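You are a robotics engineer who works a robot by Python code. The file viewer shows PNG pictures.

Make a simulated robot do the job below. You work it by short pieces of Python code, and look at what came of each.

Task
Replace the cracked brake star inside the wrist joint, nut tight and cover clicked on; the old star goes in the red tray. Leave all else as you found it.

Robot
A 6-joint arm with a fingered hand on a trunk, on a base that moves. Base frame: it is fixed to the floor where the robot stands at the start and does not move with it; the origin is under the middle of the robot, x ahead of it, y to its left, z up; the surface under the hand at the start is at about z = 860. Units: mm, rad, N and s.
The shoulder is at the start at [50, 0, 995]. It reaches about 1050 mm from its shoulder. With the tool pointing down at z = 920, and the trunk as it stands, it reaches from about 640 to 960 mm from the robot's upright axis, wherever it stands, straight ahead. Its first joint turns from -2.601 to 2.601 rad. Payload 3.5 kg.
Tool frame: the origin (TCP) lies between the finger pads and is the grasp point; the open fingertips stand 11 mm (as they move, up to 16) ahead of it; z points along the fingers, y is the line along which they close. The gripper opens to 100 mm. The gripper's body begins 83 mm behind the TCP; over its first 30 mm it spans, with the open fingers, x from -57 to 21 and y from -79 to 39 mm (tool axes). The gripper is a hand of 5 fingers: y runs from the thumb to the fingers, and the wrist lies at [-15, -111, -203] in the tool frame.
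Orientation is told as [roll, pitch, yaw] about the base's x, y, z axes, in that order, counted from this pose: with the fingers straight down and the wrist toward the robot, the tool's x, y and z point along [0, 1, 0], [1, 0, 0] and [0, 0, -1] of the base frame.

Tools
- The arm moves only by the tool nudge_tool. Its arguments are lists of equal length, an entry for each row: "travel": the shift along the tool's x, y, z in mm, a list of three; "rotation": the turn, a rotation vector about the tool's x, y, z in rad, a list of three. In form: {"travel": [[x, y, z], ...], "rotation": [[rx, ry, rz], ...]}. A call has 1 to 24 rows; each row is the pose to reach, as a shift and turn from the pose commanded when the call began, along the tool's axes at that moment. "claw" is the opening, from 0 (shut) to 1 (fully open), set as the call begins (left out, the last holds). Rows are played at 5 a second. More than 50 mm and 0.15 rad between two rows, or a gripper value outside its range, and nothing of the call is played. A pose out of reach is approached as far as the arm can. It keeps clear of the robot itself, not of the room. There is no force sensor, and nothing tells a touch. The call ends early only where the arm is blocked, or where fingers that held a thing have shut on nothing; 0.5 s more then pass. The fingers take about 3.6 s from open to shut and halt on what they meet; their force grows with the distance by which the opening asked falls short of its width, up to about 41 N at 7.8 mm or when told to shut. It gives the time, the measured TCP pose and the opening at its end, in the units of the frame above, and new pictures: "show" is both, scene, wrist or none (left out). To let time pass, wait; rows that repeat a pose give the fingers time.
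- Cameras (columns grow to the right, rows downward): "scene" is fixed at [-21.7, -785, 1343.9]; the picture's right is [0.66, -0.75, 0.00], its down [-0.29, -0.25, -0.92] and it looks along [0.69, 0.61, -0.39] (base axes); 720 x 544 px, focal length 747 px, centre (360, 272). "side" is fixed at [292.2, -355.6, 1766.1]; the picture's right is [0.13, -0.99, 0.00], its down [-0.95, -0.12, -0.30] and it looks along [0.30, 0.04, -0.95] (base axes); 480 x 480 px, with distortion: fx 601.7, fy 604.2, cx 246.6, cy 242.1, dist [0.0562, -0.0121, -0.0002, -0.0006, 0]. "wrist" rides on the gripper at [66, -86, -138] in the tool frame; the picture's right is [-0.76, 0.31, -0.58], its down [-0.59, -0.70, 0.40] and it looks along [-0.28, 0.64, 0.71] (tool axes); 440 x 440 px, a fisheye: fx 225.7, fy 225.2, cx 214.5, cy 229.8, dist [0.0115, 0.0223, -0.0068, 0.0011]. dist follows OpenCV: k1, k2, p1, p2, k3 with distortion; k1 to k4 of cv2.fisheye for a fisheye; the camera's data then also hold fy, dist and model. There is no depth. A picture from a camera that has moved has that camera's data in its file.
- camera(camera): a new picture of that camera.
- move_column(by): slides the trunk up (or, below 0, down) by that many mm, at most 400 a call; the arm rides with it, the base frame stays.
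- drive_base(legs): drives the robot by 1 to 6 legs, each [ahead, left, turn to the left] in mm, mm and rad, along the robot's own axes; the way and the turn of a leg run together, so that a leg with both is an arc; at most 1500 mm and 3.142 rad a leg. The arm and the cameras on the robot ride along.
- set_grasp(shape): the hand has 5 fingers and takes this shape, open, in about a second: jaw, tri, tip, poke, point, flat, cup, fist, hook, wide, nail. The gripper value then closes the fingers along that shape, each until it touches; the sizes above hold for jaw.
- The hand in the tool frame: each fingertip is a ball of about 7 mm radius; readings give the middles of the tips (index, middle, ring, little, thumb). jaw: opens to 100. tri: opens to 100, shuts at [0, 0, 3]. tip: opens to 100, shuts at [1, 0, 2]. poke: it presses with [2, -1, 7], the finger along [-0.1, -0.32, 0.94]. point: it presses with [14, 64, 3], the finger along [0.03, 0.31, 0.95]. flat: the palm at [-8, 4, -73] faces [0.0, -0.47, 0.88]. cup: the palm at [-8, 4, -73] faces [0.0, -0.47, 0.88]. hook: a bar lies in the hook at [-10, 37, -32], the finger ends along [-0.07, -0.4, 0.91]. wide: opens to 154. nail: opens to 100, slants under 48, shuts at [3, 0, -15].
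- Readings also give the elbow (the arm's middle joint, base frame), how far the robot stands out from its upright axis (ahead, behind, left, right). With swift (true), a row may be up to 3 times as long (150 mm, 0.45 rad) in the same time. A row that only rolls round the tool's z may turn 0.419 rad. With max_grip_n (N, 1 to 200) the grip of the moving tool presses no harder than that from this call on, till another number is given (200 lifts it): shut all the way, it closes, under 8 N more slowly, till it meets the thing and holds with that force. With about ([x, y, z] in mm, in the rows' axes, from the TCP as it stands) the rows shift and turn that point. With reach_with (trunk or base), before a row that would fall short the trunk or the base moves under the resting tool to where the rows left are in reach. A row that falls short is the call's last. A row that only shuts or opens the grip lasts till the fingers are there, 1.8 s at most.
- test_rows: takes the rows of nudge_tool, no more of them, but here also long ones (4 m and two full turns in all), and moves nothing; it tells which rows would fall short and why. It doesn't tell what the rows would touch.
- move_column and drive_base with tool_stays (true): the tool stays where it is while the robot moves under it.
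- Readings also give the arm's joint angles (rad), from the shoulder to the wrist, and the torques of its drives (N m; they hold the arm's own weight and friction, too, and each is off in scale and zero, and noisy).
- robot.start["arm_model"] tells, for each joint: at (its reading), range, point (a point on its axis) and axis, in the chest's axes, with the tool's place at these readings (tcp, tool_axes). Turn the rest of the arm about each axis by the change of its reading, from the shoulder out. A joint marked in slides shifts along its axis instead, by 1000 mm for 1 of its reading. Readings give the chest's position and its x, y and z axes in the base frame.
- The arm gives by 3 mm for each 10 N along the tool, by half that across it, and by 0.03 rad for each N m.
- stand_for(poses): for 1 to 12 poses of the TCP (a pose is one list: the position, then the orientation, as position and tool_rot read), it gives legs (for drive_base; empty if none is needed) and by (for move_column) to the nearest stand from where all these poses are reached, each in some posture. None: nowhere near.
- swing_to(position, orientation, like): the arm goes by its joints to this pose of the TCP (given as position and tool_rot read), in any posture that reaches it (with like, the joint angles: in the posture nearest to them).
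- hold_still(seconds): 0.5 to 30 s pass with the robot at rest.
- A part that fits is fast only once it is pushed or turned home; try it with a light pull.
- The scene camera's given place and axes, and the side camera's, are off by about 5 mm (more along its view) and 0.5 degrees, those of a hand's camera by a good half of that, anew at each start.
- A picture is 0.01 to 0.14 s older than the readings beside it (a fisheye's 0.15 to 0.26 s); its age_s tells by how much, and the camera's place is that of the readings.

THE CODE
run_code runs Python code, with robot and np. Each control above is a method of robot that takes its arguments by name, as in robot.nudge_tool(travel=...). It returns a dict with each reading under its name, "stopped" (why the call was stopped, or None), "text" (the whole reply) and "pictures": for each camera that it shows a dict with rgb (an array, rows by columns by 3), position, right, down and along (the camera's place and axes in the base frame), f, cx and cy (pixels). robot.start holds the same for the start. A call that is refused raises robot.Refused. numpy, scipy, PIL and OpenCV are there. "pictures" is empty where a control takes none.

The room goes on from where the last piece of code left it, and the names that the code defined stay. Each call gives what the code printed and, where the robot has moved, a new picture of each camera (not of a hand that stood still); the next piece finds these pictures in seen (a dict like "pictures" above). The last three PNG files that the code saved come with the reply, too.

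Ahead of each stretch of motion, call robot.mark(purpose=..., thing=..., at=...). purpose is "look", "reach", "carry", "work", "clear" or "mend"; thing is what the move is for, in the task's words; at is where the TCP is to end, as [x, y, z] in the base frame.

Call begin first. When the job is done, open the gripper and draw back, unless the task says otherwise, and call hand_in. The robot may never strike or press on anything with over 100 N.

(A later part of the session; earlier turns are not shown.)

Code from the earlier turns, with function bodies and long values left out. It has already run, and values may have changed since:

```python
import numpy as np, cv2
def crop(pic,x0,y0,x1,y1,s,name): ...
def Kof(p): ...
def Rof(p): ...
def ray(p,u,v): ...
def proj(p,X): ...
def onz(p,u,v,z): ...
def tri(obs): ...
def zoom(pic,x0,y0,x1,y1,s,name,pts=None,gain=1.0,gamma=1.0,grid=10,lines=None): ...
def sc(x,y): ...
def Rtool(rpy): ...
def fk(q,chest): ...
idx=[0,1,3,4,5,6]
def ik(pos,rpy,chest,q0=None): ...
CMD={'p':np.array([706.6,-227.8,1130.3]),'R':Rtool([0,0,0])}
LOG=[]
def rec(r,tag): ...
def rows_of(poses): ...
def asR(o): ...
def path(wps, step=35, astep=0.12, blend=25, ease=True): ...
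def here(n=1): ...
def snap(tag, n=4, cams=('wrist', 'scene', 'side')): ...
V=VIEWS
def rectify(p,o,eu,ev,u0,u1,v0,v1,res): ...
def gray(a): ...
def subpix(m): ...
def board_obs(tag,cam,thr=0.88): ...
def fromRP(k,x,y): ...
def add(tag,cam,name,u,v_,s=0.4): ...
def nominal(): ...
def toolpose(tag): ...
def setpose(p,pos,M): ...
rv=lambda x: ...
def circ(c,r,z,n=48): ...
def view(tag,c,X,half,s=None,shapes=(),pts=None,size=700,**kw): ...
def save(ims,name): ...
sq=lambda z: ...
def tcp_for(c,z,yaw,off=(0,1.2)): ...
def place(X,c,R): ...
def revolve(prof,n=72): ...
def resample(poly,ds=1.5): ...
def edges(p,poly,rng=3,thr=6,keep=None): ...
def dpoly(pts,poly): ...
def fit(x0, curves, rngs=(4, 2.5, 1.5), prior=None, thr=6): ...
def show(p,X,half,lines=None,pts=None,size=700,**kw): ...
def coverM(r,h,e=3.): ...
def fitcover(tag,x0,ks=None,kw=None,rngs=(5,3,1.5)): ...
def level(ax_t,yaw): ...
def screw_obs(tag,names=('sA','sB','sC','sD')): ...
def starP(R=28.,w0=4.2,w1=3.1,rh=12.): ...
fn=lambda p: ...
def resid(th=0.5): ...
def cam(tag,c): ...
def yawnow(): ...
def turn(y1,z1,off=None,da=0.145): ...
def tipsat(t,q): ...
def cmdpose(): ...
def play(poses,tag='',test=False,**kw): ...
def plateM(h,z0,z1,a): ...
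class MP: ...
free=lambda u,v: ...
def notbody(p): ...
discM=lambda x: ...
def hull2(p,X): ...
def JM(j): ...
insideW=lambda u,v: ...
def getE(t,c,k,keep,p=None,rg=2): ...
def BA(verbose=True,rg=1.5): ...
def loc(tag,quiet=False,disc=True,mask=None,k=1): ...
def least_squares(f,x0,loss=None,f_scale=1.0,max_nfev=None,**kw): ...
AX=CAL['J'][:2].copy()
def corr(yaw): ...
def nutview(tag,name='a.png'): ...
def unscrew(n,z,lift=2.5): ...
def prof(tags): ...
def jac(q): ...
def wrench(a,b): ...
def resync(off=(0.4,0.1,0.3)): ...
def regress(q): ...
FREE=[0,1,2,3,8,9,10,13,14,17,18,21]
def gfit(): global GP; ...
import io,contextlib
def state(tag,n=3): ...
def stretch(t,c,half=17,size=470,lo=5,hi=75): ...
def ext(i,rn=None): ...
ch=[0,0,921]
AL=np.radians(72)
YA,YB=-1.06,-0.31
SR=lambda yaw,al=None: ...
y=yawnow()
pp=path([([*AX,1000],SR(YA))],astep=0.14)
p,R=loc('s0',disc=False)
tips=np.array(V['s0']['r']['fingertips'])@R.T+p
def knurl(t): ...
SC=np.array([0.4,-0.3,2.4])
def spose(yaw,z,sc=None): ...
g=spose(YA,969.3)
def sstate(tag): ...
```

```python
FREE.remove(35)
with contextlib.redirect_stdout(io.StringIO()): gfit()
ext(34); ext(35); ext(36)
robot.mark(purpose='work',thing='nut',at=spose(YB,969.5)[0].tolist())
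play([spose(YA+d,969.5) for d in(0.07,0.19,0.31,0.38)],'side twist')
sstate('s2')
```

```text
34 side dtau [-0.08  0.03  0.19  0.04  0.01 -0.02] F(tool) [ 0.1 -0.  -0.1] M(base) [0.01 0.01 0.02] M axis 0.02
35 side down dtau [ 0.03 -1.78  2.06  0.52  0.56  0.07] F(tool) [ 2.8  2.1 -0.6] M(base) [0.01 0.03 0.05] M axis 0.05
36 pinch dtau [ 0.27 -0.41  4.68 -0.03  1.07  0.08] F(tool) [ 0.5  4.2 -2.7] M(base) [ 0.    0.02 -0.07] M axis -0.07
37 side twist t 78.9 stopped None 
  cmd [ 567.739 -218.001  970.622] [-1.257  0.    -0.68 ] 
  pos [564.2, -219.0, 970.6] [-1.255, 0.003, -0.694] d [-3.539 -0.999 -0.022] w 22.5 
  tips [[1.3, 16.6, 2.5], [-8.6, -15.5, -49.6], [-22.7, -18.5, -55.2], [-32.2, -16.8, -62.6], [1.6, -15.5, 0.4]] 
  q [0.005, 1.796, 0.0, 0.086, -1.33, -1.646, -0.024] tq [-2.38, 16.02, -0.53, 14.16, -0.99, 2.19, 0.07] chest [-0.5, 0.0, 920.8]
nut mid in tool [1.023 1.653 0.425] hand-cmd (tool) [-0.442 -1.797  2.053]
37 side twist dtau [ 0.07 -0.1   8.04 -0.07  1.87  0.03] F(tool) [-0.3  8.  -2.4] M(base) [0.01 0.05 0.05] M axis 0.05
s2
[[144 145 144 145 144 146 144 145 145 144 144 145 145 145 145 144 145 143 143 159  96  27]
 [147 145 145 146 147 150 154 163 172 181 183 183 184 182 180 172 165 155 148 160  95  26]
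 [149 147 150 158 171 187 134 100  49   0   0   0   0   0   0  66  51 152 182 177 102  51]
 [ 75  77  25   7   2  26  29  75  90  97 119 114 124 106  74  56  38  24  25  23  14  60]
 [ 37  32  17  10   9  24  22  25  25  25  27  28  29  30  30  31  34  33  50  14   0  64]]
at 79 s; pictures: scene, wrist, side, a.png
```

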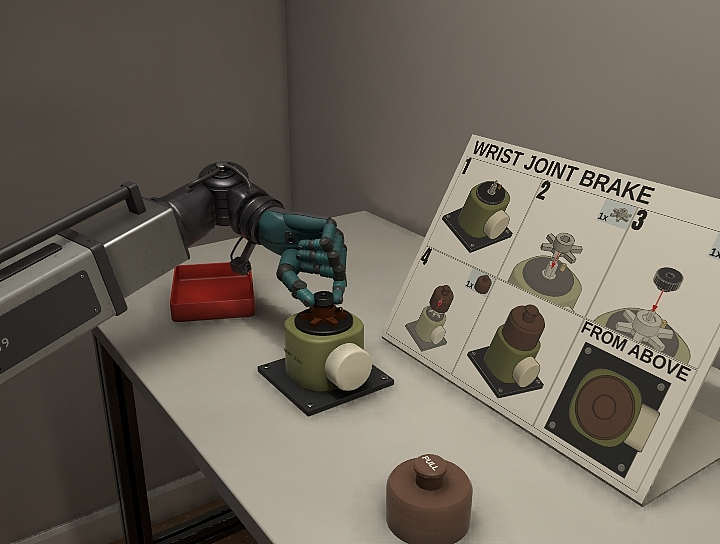

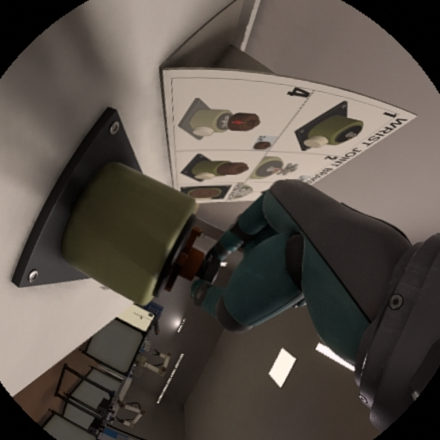

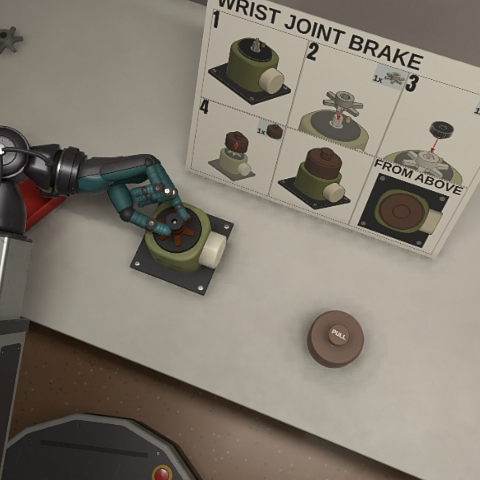

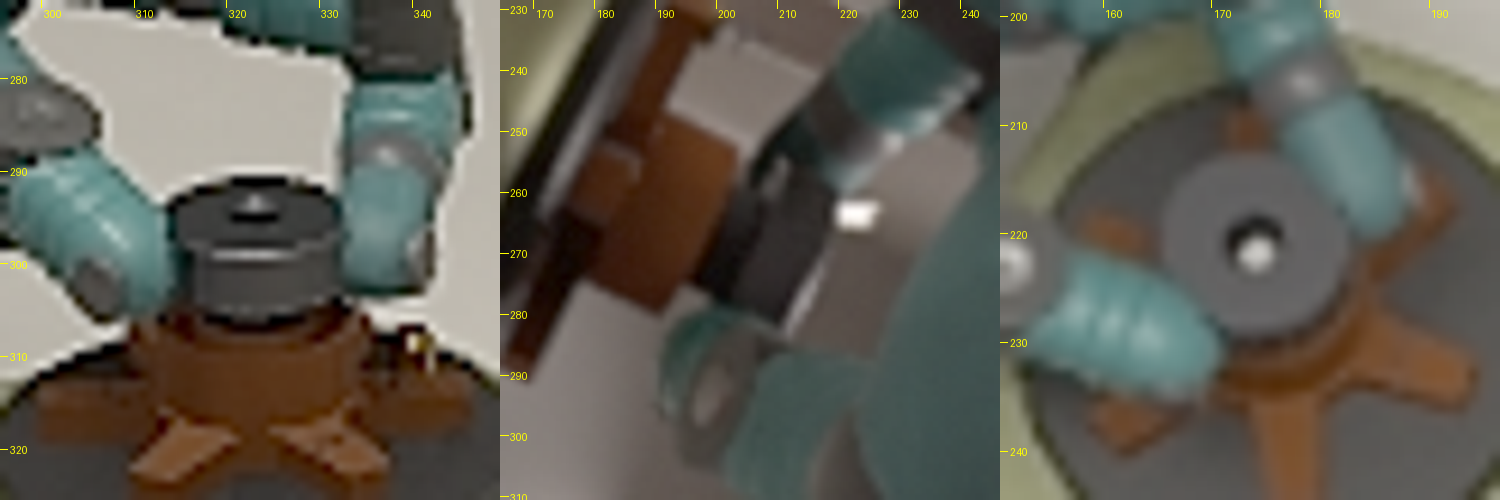

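```python
y=YA+0.38
play([spose(y,969.5,SC+[0,0,d]) for d in(2.5,5)],'light pull')
sstate('s3')
```

```text
38 light pull t 79.5 stopped None 
  cmd [ 570.729 -214.304  972.167] [-1.257  0.    -0.68 ] 
  pos [565.0, -216.5, 970.2] [-1.255, 0.005, -0.694] d [-5.729 -2.196 -1.967] w 22.5 
  tips [[1.3, 16.6, 2.5], [-8.6, -15.5, -49.6], [-22.7, -18.5, -55.2], [-32.2, -16.8, -62.6], [1.6, -15.5, 0.4]] 
  q [0.003, 1.796, 0.0, 0.087, -1.33, -1.648, -0.024] tq [-5.93, 16.68, -0.64, 17.72, -1.03, 2.99, 0.19] chest [-1.1, 0.4, 920.9]
nut mid in tool [1.153 1.697 1.202] hand-cmd (tool) [-0.56  -1.894  6.263]
38 light pull dtau [-3.48  0.53 11.6  -0.11  2.67  0.15] F(tool) [-0.7  7.5 -9.3] M(base) [-0.02 -0.01  0.06] M axis 0.02
s3
[[144 144 145 144 144 146 145 145 146 144 145 146 146 146 144 144 143 142 144 158 122  20]
 [147 146 145 146 147 149 154 163 173 181 183 183 183 183 180 172 165 155 147 161  75  48]
 [151 147 151 159 171 188 134 100  48   0   0   0   0   0   0  66  52 152 183 181  76  57]
 [ 71  76  28   4   0  26  33  75  91  97 119 116 114 109  73  57  38  27  24  22  18  38]
 [ 28  19  10   9  10  24  22  25  26  27  27  29  29  30  31  32  33  32  49  11   0 142]]
at 80 s; pictures: scene, wrist, side, a.png
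```

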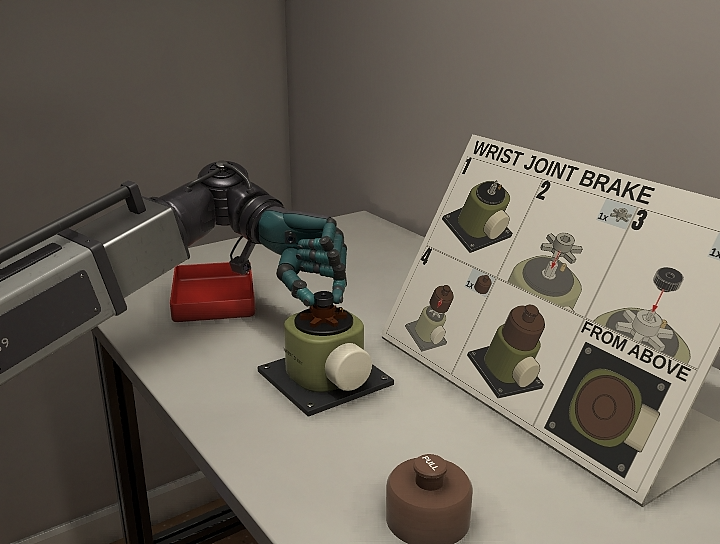

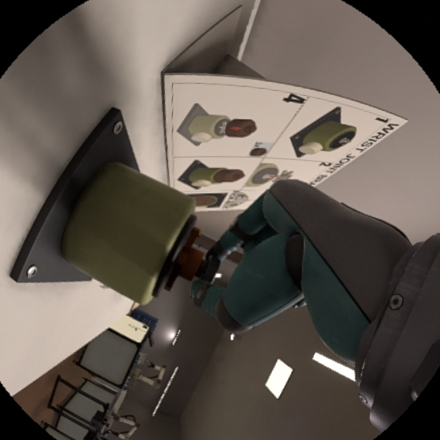

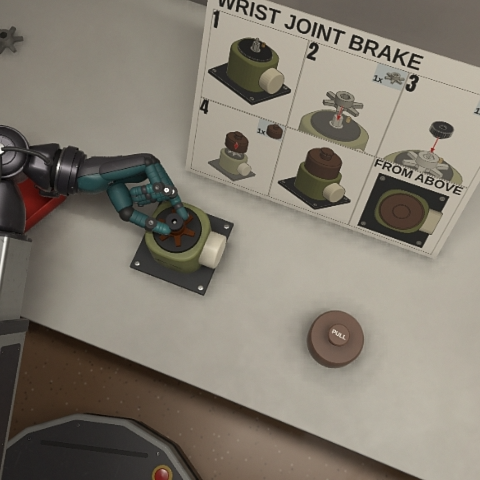

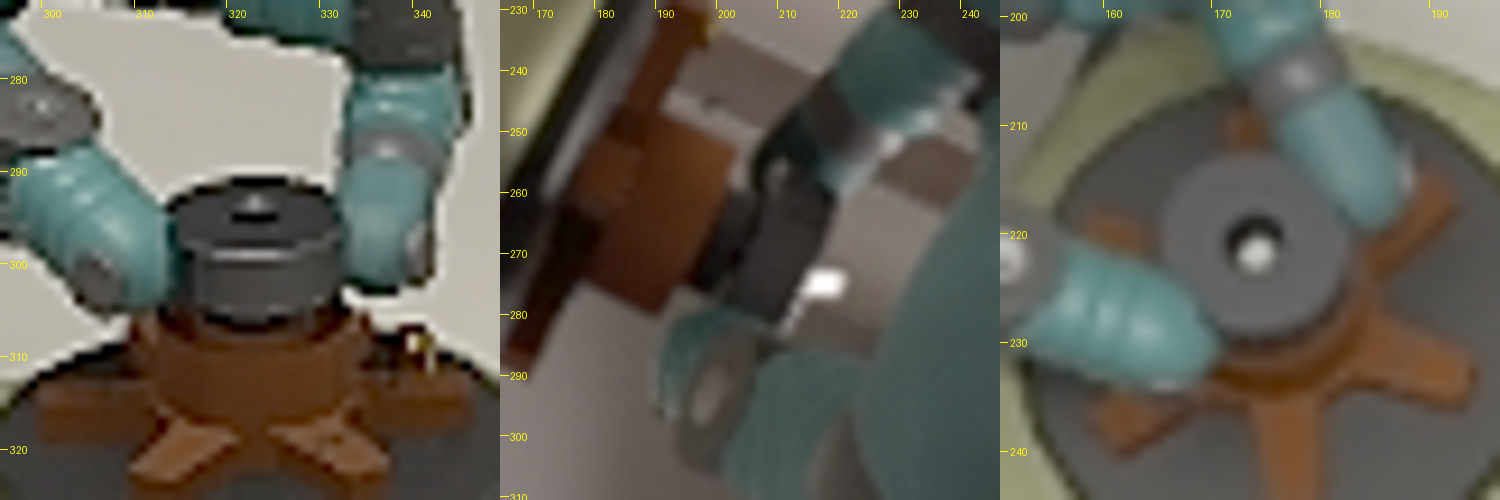

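```python
play([spose(y+d,969.5,SC+[0,0,5]) for d in(0.07,0.18,0.29,0.36)],'side twist 2')
sstate('s4')
```

```text
39 side twist 2 t 80.7 stopped None 
  cmd [ 568.608 -213.022  972.167] [-1.257  0.    -0.32 ] 
  pos [568.3, -210.3, 971.4] [-1.258, -0.001, -0.322] d [-0.308  2.722 -0.767] w 22.7 
  tips [[1.4, 14.7, 3.2], [-8.6, -15.5, -49.6], [-22.7, -18.5, -55.2], [-32.2, -16.8, -62.6], [1.8, -13.4, 1.8]] 
  q [-0.003, 1.834, 0.0, 0.01, -1.229, -1.316, -0.159] tq [2.74, 14.7, -0.7, 9.07, -1.84, 0.83, -0.14] chest [-1.2, 0.1, 920.8]
nut mid in tool [-0.108  0.608  8.914] hand-cmd (tool) [ 0.701 -0.703 -1.447]
39 side twist 2 dtau [ 5.19  0.38  1.92 -1.02  0.35 -0.18] F(tool) [-4.   5.2  9.1] M(base) [-0.   -0.01  0.13] M axis 0.09
s4
[[144 142 142 143 143 143 143 144 144 143 147 180   4  47  60  65  71  77  88  83  78  75]
 [145 144 144 144 144 147 152 161 170 179 179 199 105  45  65  71  76  84  96  93  82  79]
 [151 148 148 157 170 185 131  99  48   0   0   2   5  15  13  29  73  91 104 100  89  79]
 [ 64  40   3   9   0  26  41  70  90  97 118 114 122 107  78  56  38  34  35  34  37  22]
 [106 111   1   9   9  23  21  25  25  28  27  30  30  30  31  34  37  37  60  28   0 130]]
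at 81 s; pictures: scene, wrist, side, a.png
```

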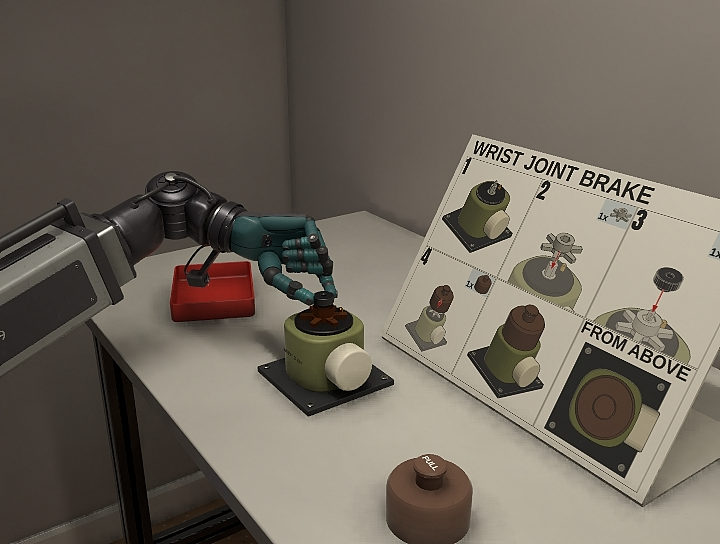

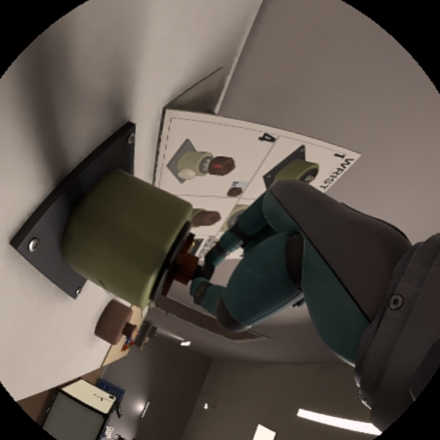

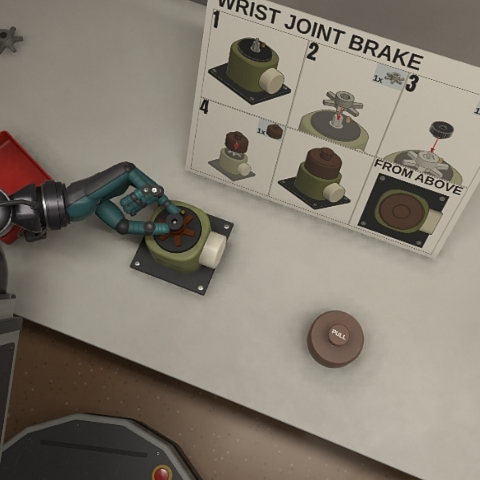

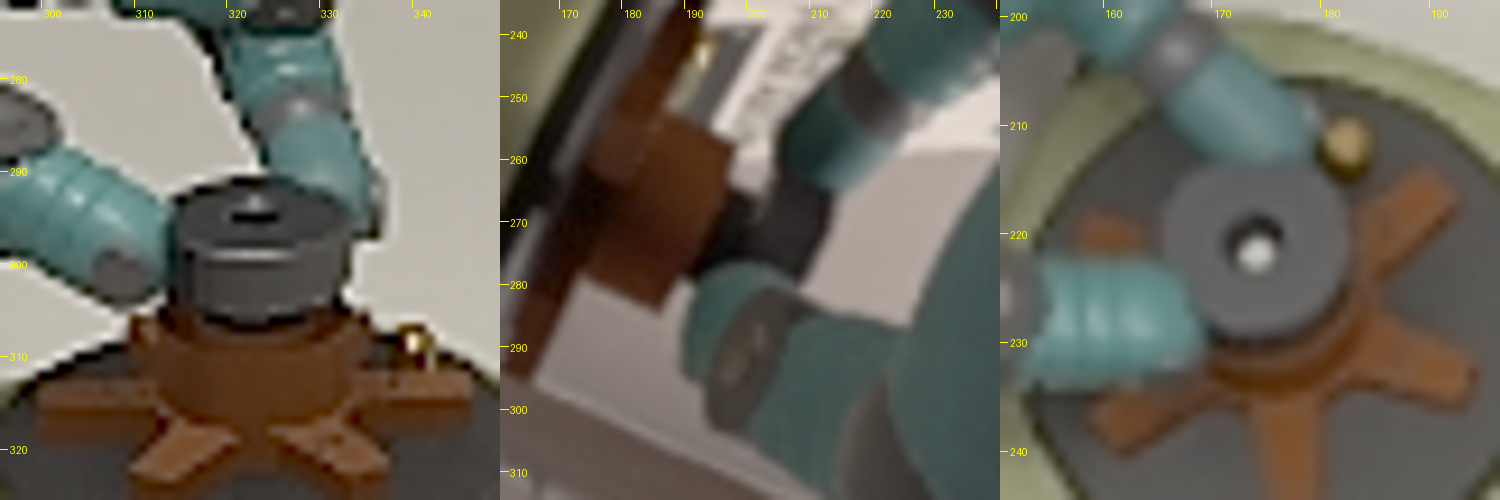

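```python
SC=np.array([0.4,0.3,1.5])
robot.mark(purpose='mend',thing='nut',at=spose(YA,970.3)[0].tolist())
y=-0.32
play([spose(y+d,970,SC+[0,0,k]) for d,k in((0,7),(0,7),(-0.06,6),(-0.19,4),(-0.33,2),(-0.47,0),(-0.61,0),(-0.70,0))]+[spose(YA,970.3)],'back',claw=0.38)
ext(len(LOG)-1)
play(here(3),'pinch',claw=0.0,max_grip_n=200)
sstate('s5')
play([spose(YA,968),spose(YA,966.3)],'press'); ext(len(LOG)-1); snap('s6',n=2); p,R=loc('s6',disc=False)
r=robot.hold_still(seconds=1.0); rec(r,'hold'); sstate('s7')
```

```text
40 back t 82.8 stopped None 
  cmd [ 567.138 -218.593  971.144] [-1.257  0.    -1.06 ] 
  pos [567.1, -218.7, 970.9] [-1.256, -0.001, -1.059] d [-0.038 -0.107 -0.244] w 36.9 
  tips [[-0.3, 25.8, 3.3], [-7.9, -12.8, -31.7], [-23.7, -16.6, -40.8], [-32.9, -16.2, -48.9], [0.0, -27.4, 2.5]] 
  q [0.049, 1.77, 0.0, 0.161, -1.379, -1.944, 0.075] tq [-2.43, 16.69, -0.36, 4.97, -1.03, 0.08, 0.01] chest [0.5, -0.1, 921.2]
40 back dtau [ 0.02 -1.2  -0.44 -0.14 -0.14 -0.03] F(tool) [-0.4 -0.4  0.3] M(base) [-0.03  0.03 -0.03] M axis -0.03
41 pinch t 84.7 stopped None 
  cmd [ 567.138 -218.593  971.144] [-1.257  0.    -1.06 ] 
  pos [564.2, -218.4, 971.3] [-1.257, -0.002, -1.054] d [-2.938  0.193  0.156] w 19.2 
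  tips [[0.0, 16.0, 3.3], [-8.0, -16.2, -43.7], [-23.2, -19.2, -51.0], [-31.4, -17.0, -60.0], [0.3, -16.5, 2.8]] 
  q [0.049, 1.77, 0.0, 0.159, -1.379, -1.941, 0.073] tq [-2.0, 17.75, -0.59, 11.99, -1.14, 1.7, 0.21] chest [-1.9, 1.1, 921.6]
nut mid in tool [ 2.301  0.606 -0.107] hand-cmd (tool) [-0.949 -0.317  1.918]
41 pinch dtau [ 0.45 -0.09  6.58 -0.25  1.48  0.17] F(tool) [-0.1  6.  -4.2] M(base) [-0.02 -0.   -0.22] M axis -0.22
s5
[[ 71  64 147 127 131 131 133 139 139 141 141 141 143 144 146 144 143 142 144 143 143 143]
 [ 68  48 157 130 132 135 141 149 164 172 177 180 179 179 178 171 165 153 147 145 144 143]
 [ 81  68  92 152 150 169 119  93  46   0   0   0   0   0   0  66  49 170 182 164 151 149]
 [ 59  34  10  16   4  25  27  75  91  97 119 115 124 107  74  56  22  18  35  65  68  76]
 [ 89  71   0  12  13  25  23  25  24  26  27  28  27  27  27  28  29  28  37  16  20  22]]
42 press t 85.4 stopped None 
  cmd [ 567.138 -218.593  967.144] [-1.257  0.    -1.06 ] 
  pos [564.0, -219.1, 969.5] [-1.258, -0.004, -1.055] d [-3.138 -0.507  2.356] w 19.2 
  tips [[0.7, 16.8, 3.4], [-8.2, -16.1, -47.8], [-23.0, -18.7, -54.7], [-31.8, -16.7, -62.0], [-1.0, -15.0, 2.4]] 
  q [0.047, 1.766, 0.0, 0.159, -1.381, -1.941, 0.077] tq [-1.55, 12.54, -0.71, 9.07, 0.42, 1.48, 0.41] chest [-2.2, 1.3, 921.8]
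42 press dtau [ 0.9  -5.31  3.77  1.31  1.27  0.37] F(tool) [ 7.8  5.9 -0.3] M(base) [-0.04  0.01 -0.13] M axis -0.12
loc s6 13 228 0 p [ 565.057 -219.22   970.472] -meas [ 1.082 -0.207  1.25 ] [-0.982 -0.414 -0.998] -cmd [-2.081 -0.627  3.328] [-5.269 -2.14   3.88 ]
43 hold t 86.4 stopped None 
  cmd [ 567.138 -218.593  967.144] [-1.257  0.    -1.06 ] 
  pos [564.0, -219.1, 969.4] [-1.257, -0.008, -1.055] d [-3.138 -0.507  2.256] w 19.2 
  tips [[0.7, 16.8, 3.4], [-8.6, -14.7, -49.2], [-23.0, -18.7, -54.7], [-31.8, -16.7, -62.0], [-1.0, -15.0, 2.4]] 
  q [0.047, 1.766, 0.0, 0.159, -1.381, -1.941, 0.079] tq [-1.38, 13.21, -0.73, 10.08, 0.56, 1.62, 0.32] chest [-2.3, 1.3, 921.7]
nut mid in tool [ 0.802  0.9   -0.562] hand-cmd (tool) [-3.252 -0.587  1.139]
43 hold dtau [ 1.07 -4.64  4.78  1.45  1.41  0.28] F(tool) [ 8.1  6.6 -0.3] M(base) [ 0.03  0.06 -0.03] M axis -0.02
s7
[[ 64  87 140 126 131 132 133 141 141 142 142 141 144 144 144 143 144 144 143 143 144 143]
 [ 69  66 151 129 131 133 140 149 164 173 178 181 179 180 179 171 165 153 147 145 143 144]
 [ 80  47 115 144 153 170 118  94  45   0   0   0   0   0   0  65  50 169 182 164 152 146]
 [ 61  31  10  12   0  28  43  69  90  97 118 114 122 109  79  55  19  19   5  65  73  81]
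 [ 92  74   0  11  12  25  24  28  26  28  29  29  29  28  28  30  30  28  31  15  37  48]]
at 86 s; pictures: scene, wrist, side, a.png
```

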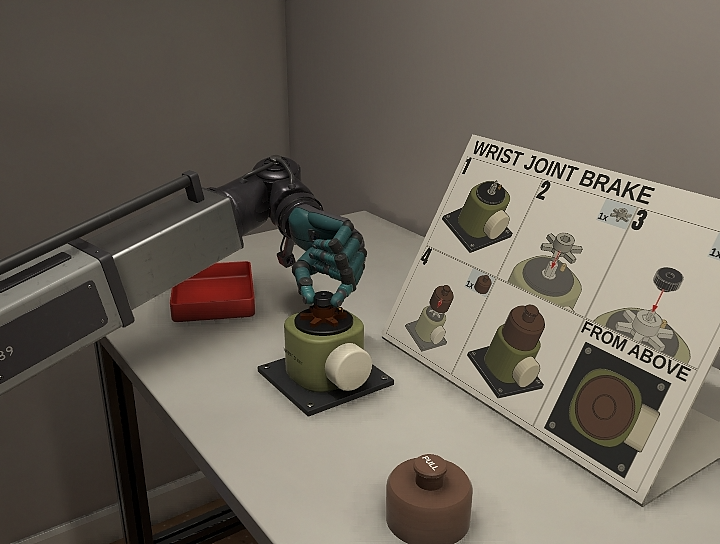

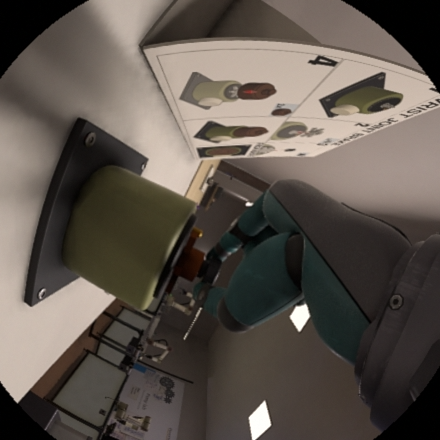

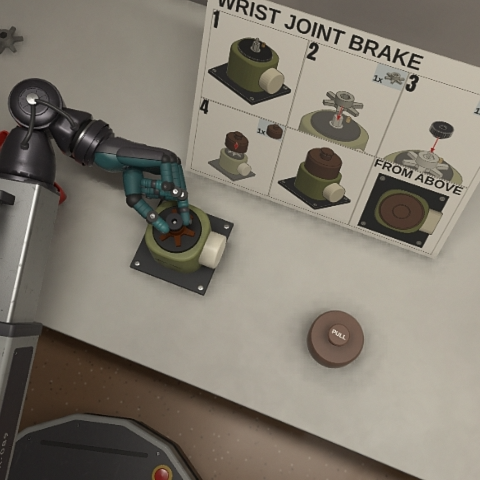

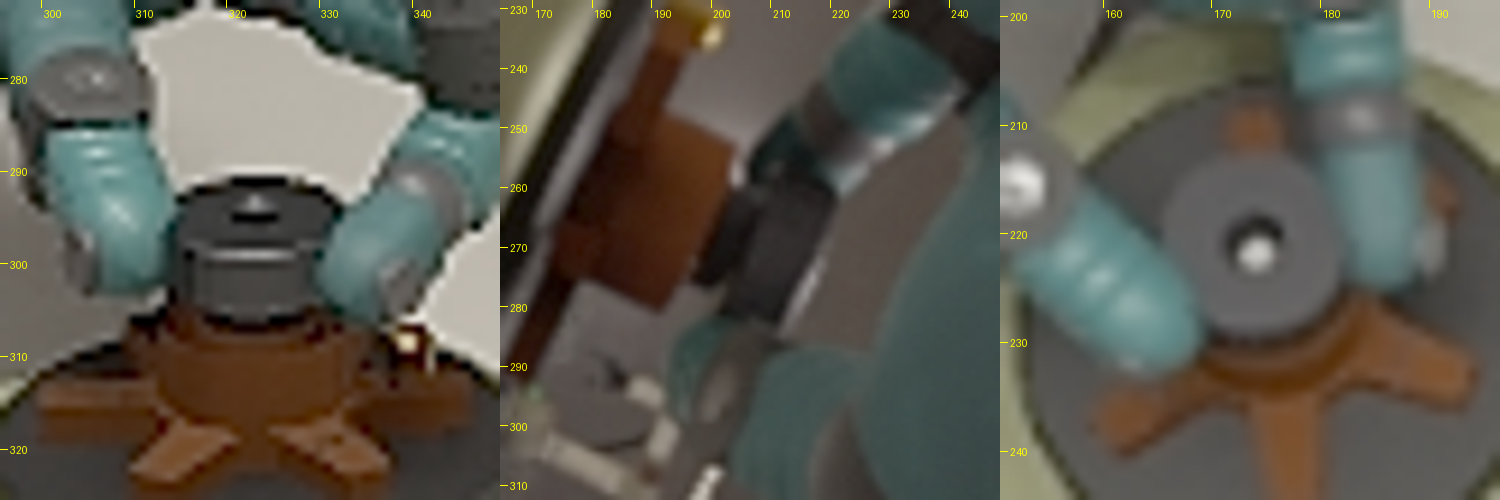

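```python
play([spose(YA,964),spose(YA,961.8)],'press'); ext(len(LOG)-1); snap('s8',n=2)
save([view(t,'scene',[*AX,968],32,gamma=0.6,size=500) for t in('s5','s7','s8')],'a.png')
```

```text
44 press t 87.1 stopped None 
  cmd [ 567.138 -218.593  962.644] [-1.257  0.    -1.06 ] 
  pos [563.0, -219.7, 966.3] [-1.259, -0.01, -1.056] d [-4.138 -1.107  3.656] w 19.3 
  tips [[0.7, 16.8, 3.4], [-8.6, -14.7, -49.2], [-23.3, -18.2, -54.8], [-31.8, -16.7, -62.0], [-2.1, -15.1, 0.8]] 
  q [0.047, 1.761, 0.0, 0.157, -1.382, -1.941, 0.086] tq [-1.16, 9.04, -0.78, 8.26, 1.78, 1.49, 0.49] chest [-1.1, 1.8, 920.1]
44 press dtau [ 1.29 -8.77  3.09  2.67  1.28  0.45] F(tool) [14.3  6.6  2.3] M(base) [0.01 0.07 0.01] M axis 0.02
at 87 s; pictures: scene, wrist, side, a.png
```

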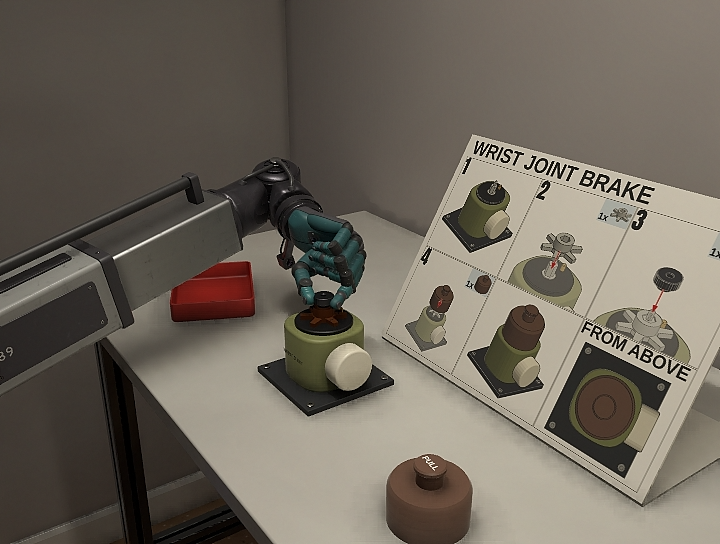

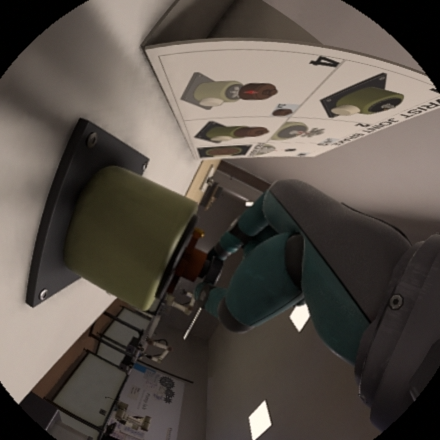

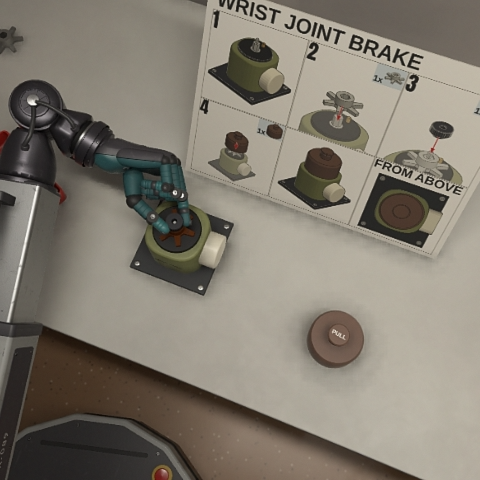

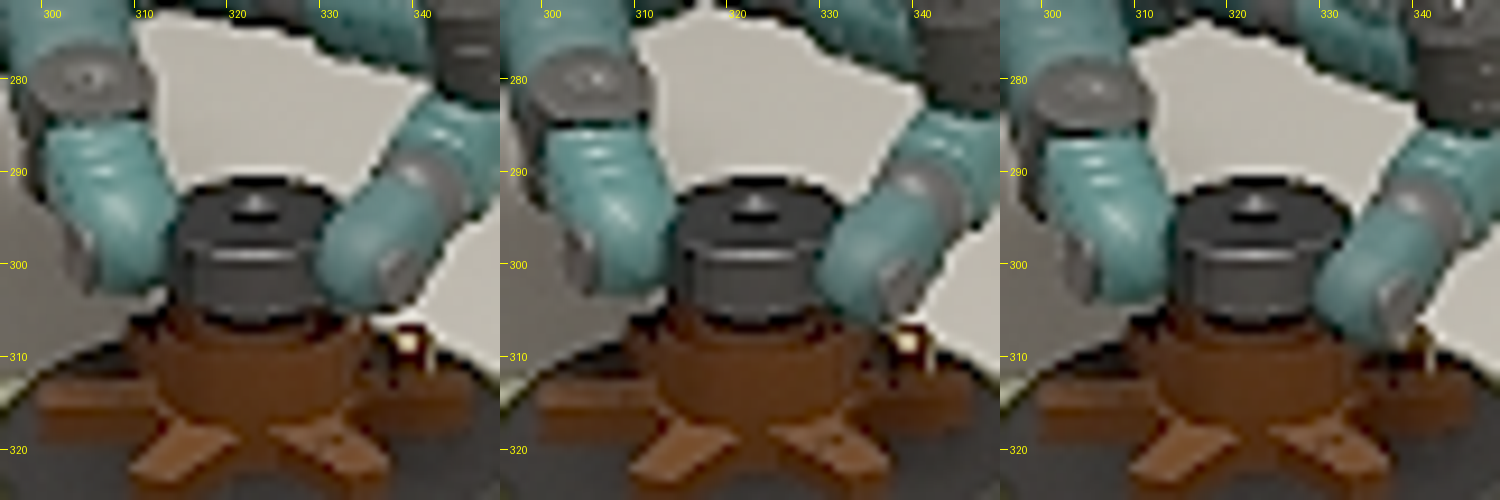

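```python
def hpose(yaw,z,py=0,pf=0,sc=None):
    # side pinch on the nut, with the command led by py (towards the fingers) and pf (forward, level)
    p,R=spose(yaw,z,sc); f=R[:,2]*[1,1,0]; f/=np.linalg.norm(f); return (p+py*R[:,1]+pf*f,R)
robot.mark(purpose='work',thing='nut',at=spose(YB,970)[0].tolist())
play([hpose(YA,966,0.5,0),hpose(YA,969.5,3,1.5),hpose(YA+0.02,969.5,6,3)],'thumb press'); sstate('s9')
```

```text
45 thumb press t 87.9 stopped None 
  cmd [ 567.57  -225.266  970.344] [-1.257  0.    -1.04 ] 
  pos [565.6, -222.1, 970.4] [-1.256, -0.003, -1.043] d [-1.97   3.166  0.056] w 20.5 
  tips [[1.1, 14.7, 2.2], [-8.6, -14.7, -49.2], [-23.3, -18.2, -54.8], [-31.8, -16.7, -62.0], [-0.6, -16.3, 2.3]] 
  q [0.052, 1.768, 0.0, 0.155, -1.375, -1.925, 0.072] tq [2.94, 17.0, -0.49, 14.44, -1.4, 3.53, 0.29] chest [-0.7, 2.1, 920.5]
nut mid in tool [ 1.097 -0.623 -1.532] hand-cmd (tool) [ 0.384 -5.104  0.321]
45 thumb press dtau [ 5.39 -0.76  9.08 -0.51  3.31  0.25] F(tool) [-0.  16.5 -0.4] M(base) [-0.02 -0.01 -0.11] M axis -0.08
s9
[[ 56 119 141 115 136 134 135 140 140 141 142 142 144 145 145 143 144 143 143 142 143 144]
 [ 72  44 154 117 137 137 144 151 165 174 178 182 181 181 179 172 165 153 146 145 144 144]
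 [ 75  55 137 128 142 174 120  94  46   0   0   0   0   0   0  64  49 169 183 164 152 145]
 [ 66  70  18   2   0  26  42  74  90  96 118 114 124 108  79  58  20  17  27  70  76  83]
 [ 31  26   1  10   8  27  24  30  28  30  31  30  30  28  28  29  30  28  16  31  53  47]]
at 88 s; pictures: scene, wrist, side, a.png
```

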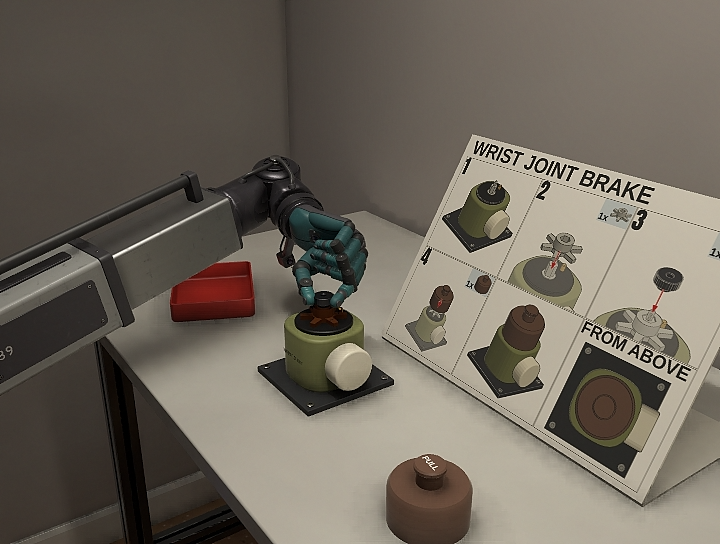

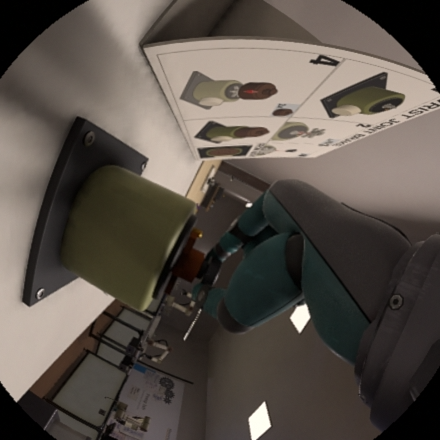

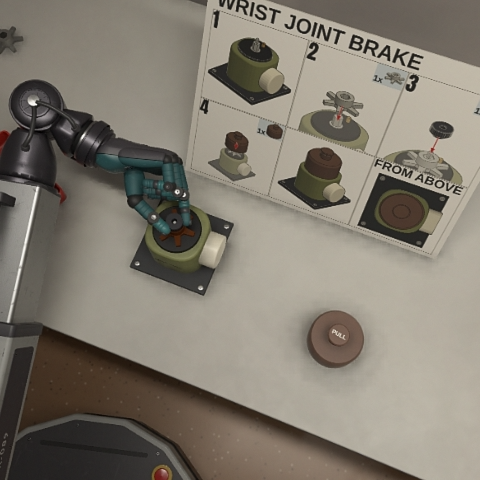

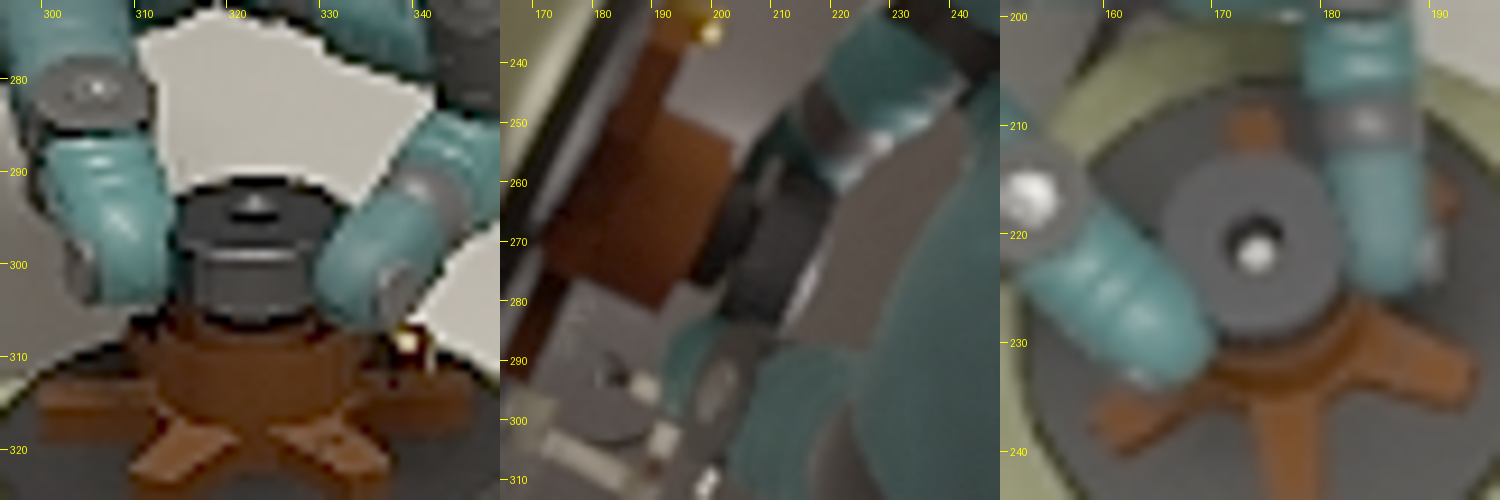

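```python
play([hpose(YA+d,970,py,pf) for d,py,pf in((0.08,7,4.5),(0.18,7.5,6.5),(0.28,8,8),(0.34,8,9))],'thumb drive'); sstate('s10')
```

```text
46 thumb drive t 89.2 stopped None 
  cmd [ 566.862 -230.355  970.844] [-1.257  0.    -0.72 ] 
  pos [559.7, -233.4, 970.6] [-1.256, -0.001, -0.721] d [-7.162 -3.045 -0.244] w 20.6 
  tips [[1.9, 4.3, 0.3], [-8.6, -14.7, -49.2], [-23.3, -18.2, -54.8], [-31.8, -16.7, -62.0], [2.1, -15.2, 0.3]] 
  q [0.035, 1.794, 0.0, 0.087, -1.33, -1.641, -0.023] tq [-6.15, 15.62, -0.73, 19.93, -0.24, 3.19, 0.38] chest [-1.7, -0.1, 920.8]
nut mid in tool [  6.31   -5.035 -13.838] hand-cmd (tool) [-2.517 -2.747  7.058]
46 thumb drive dtau [-3.7  -0.54 13.86  0.68  2.87  0.34] F(tool) [ 2.9  9.9 -9.8] M(base) [ 0.    0.01 -0.2 ] M axis -0.02
s10
[[ 36  82 160 144 146 145 146 147 145 146 146 145 144 146 145 144 144 143 143 143 150 150]
 [ 39  83 163 146 146 150 154 162 173 182 184 184 184 184 181 174 166 154 147 146 161  84]
 [ 28  96 164 158 172 187 135 101  49   0   0   0   0   0   0  66  51 171 181 166 181  35]
 [ 87  88  99  95  90  91  86  83  86  92 123 122 118 112  82  55  16  32  73  76  83  83]
 [ 65  73  83  88 105  85  82  75  70  65  54   6  13  14  13  13  42  52  58  65  69  70]]
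at 89 s; pictures: scene, wrist, side, a.png
```

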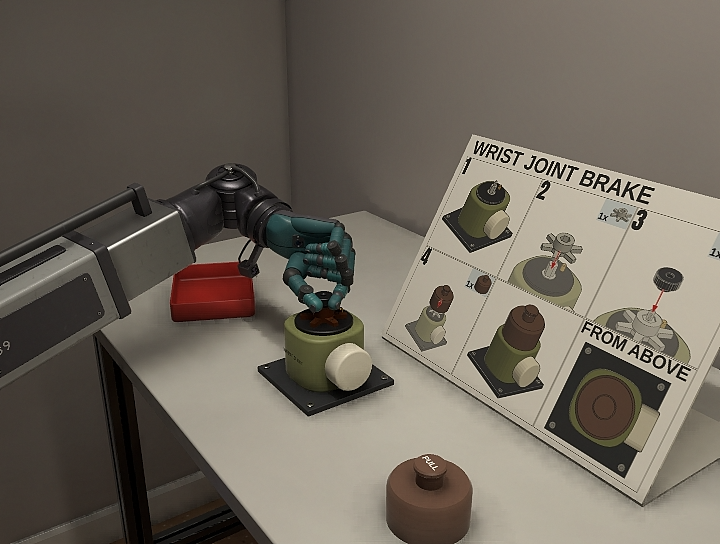

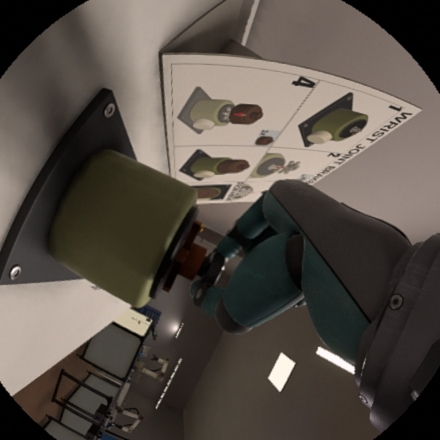

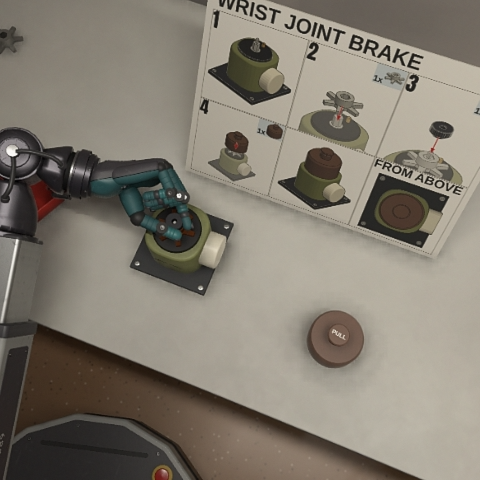

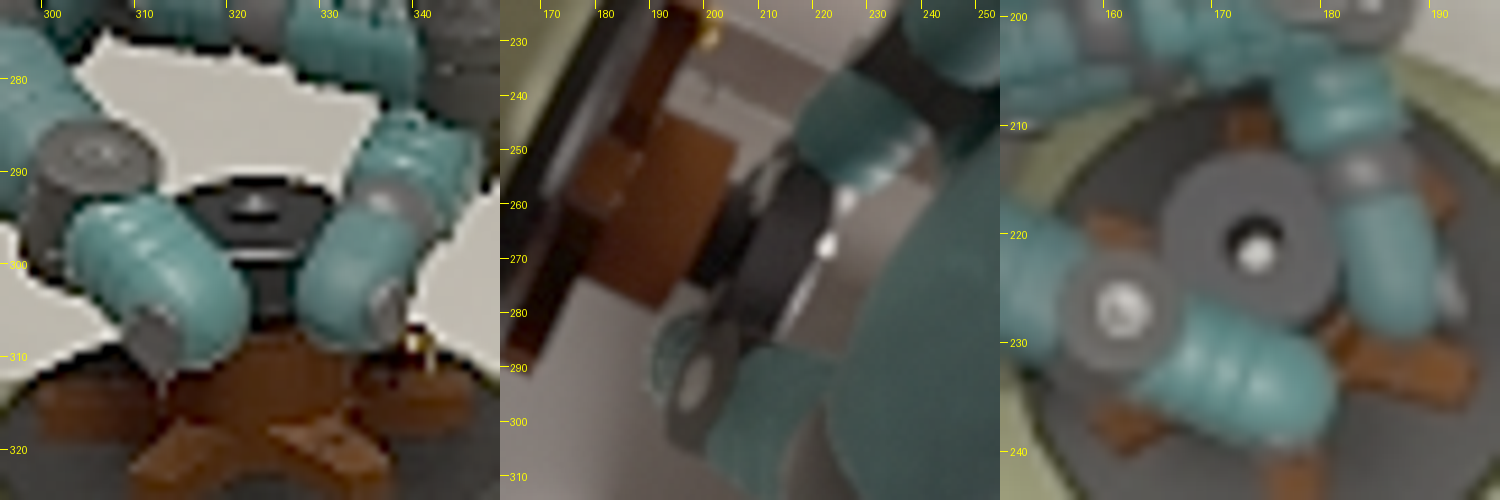

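```python
YR=-0.72; Rr=SR(YR); be=np.radians(29)
u_=Rr@[0,np.sin(be),np.cos(be)]; u_[2]=0; u_/=np.linalg.norm(u_); n_=np.array([-u_[1],u_[0],0]); print(u_,n_,n_@Rr[:,1])
def rack(s,n,z=969.6): return (np.array([*AX,z])-18*n_+n*n_+s*u_-Rr@[0,-33,1.3],Rr)
def force(i=-1):
    r=LOG[i]['r']; d=np.array(r['joint torques'])[idx]-regress(r['joint angles'])@GP; J=jac(r['joint angles'])
    sg=np.array([0.2,0.6,0.6,0.05,0.15,0.03]); A=np.vstack([J/sg[:,None],np.diag([0,0,0,1/0.2,1/0.2,0])]); return np.linalg.lstsq(A,np.r_[d/sg,np.zeros(6)],rcond=None)[0]
def rstate(tag):
    snap(tag,n=2); w=force(); r=LOG[-1]['r']; p,R=toolpose(tag); t=p+R@r['fingertips'][4]-np.array([*AX,969.3])
    print('N %.1f T %.1f up %.1f | thumb along %.1f off %.1f z %.1f'%(w[:3]@n_,w[:3]@u_,w[2],t@u_,-t@n_,t[2])); knurl(tag)
    save([view(tag,c,[*AX,968],32,gamma=0.6,size=500) for c in('scene','wrist','side')],'a.png')
robot.mark(purpose='mend',thing='nut',at=rack(0,0)[0].tolist())
p0=CMD['p'].copy(); q=rack(0,-3)[0]
play([(p0+(q-p0)*t,Rr) for t in(0,0.1,0.3,0.55,0.8,1)]+[rack(0,2),rack(0,6),rack(0,9)],'thumb on',claw=0.5)
rstate('r0')
```

```text
[-0.191 -0.982  0.   ] [ 0.982 -0.191  0.   ] 0.8639662172476863
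47 thumb on t 92.5 stopped None 
  cmd [ 582.939 -238.601  970.002] [-1.257  0.    -0.72 ] 
  pos [579.2, -239.7, 968.8] [-1.257, -0.002, -0.718] d [-3.739 -1.099 -1.202] w 51.8 
  tips [[-0.5, 31.7, 3.6], [-8.9, -12.1, -32.6], [-22.8, -17.2, -41.1], [-34.1, -15.2, -48.7], [-0.8, -37.4, 2.6]] 
  q [0.045, 1.787, 0.0, 0.105, -1.328, -1.625, -0.017] tq [-3.63, 16.15, -0.58, 15.05, -0.71, 2.3, 0.23] chest [-1.3, 0.4, 920.8]
N 9.4 T -0.1 up 0.2 | thumb along 1.1 off 17.2 z -0.4
r0
[[144 144 144 143 144 145 145 146 145 145 145 144 144 146 146 146 144 143 142 143 144 142]
 [149 145 144 146 147 149 154 162 172 180 182 183 184 184 181 173 165 154 147 144 144 143]
 [161 148 149 158 172 187 134 100  49   0   0   0   0   0   0  66  50 170 182 164 151 145]
 [107  94  87  82  82  42  24  76  92  99 119 113 115 110  74  57  37  32  32  31  32  15]
 [ 65  68  66  62  54  60  37  16  20  21  32  24  27  31  30  34  36  37  56  15   0 131]]
at 92 s; pictures: scene, wrist, side, a.png
```

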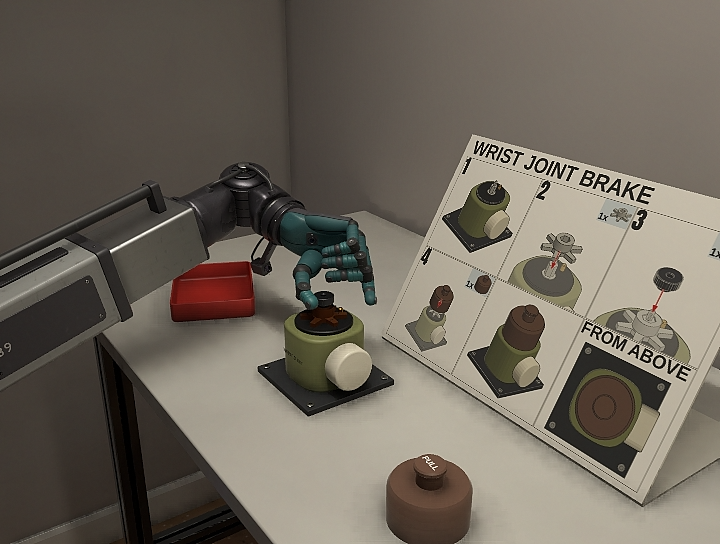

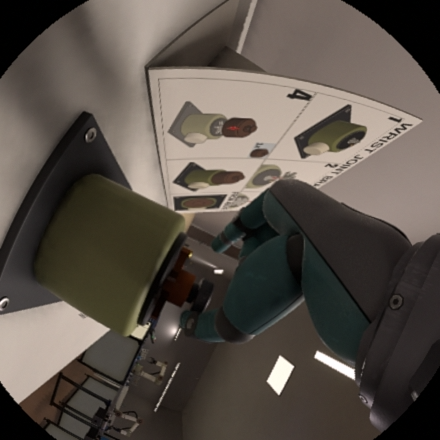

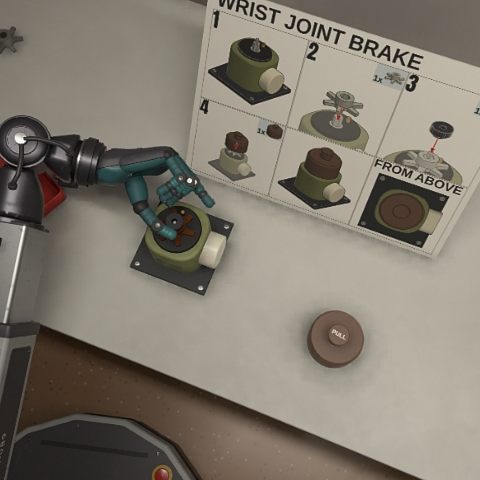

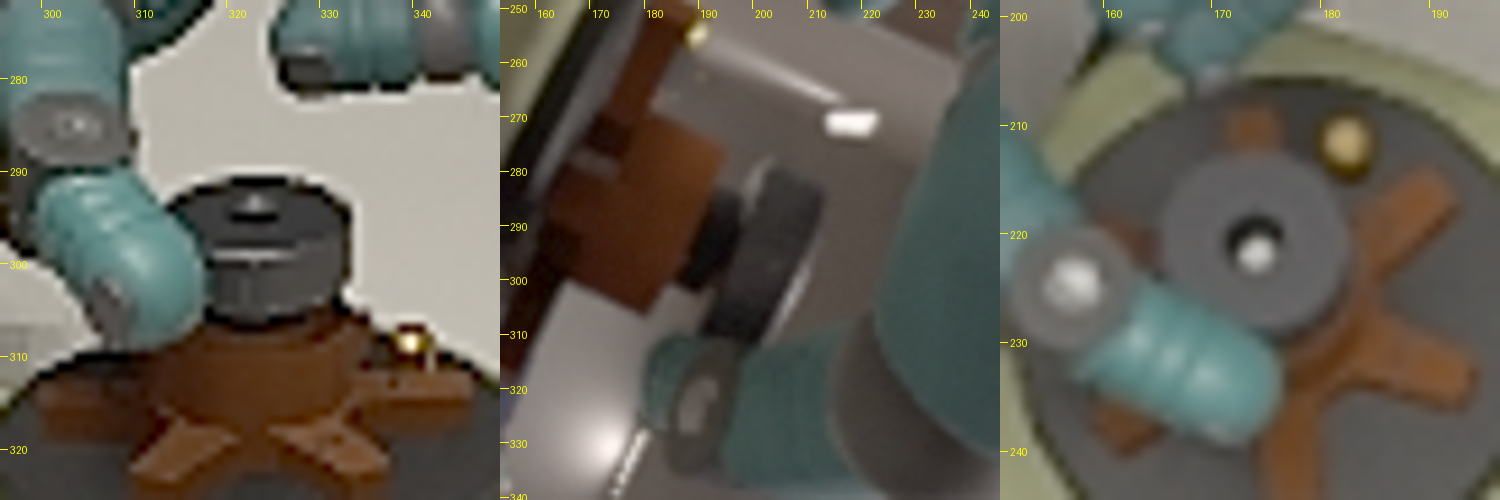

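```python
robot.mark(purpose='work',thing='nut',at=rack(9,13)[0].tolist())
play([rack(2,11.5),rack(5.5,13),rack(9,13)],'stroke'); rstate('r1')
```

```text
48 stroke t 93.6 stopped None 
  cmd [ 585.145 -248.2    970.002] [-1.257  0.    -0.72 ] 
  pos [578.2, -245.5, 970.1] [-1.257, 0.0, -0.718] d [-6.945  2.7    0.098] w 52.8 
  tips [[-0.5, 31.7, 3.6], [-8.9, -12.1, -32.6], [-22.8, -17.2, -41.1], [-34.1, -15.2, -48.7], [-0.1, -39.1, 3.2]] 
  q [0.058, 1.785, 0.0, 0.106, -1.325, -1.616, -0.019] tq [0.26, 14.27, -0.51, 24.22, -0.78, 4.99, 0.41] chest [-2.1, 2.0, 921.5]
N 20.7 T 9.7 up -1.6 | thumb along 6.1 off 18.6 z -0.1
r1
[[ 27 174 145 143 145 144 146 146 144 146 146 145 146 145 145 144 144 144 144 144 143 144]
 [ 23 174 147 145 146 149 154 162 171 180 182 183 184 183 180 172 166 153 146 144 143 144]
 [ 80 173 151 157 170 188 132  99  49   0   0   0   0   0   0  66  50 170 182 164 152 146]
 [101  97  95  90  87  83  76  58  90 100 122 117 125 111  80  56  35  33  34  34  34  18]
 [ 76  83  90  82  78  74  68  67  48  10  20  22  21  36  25  35  34  37  58  27   0 131]]
at 94 s; pictures: scene, wrist, side, a.png
```

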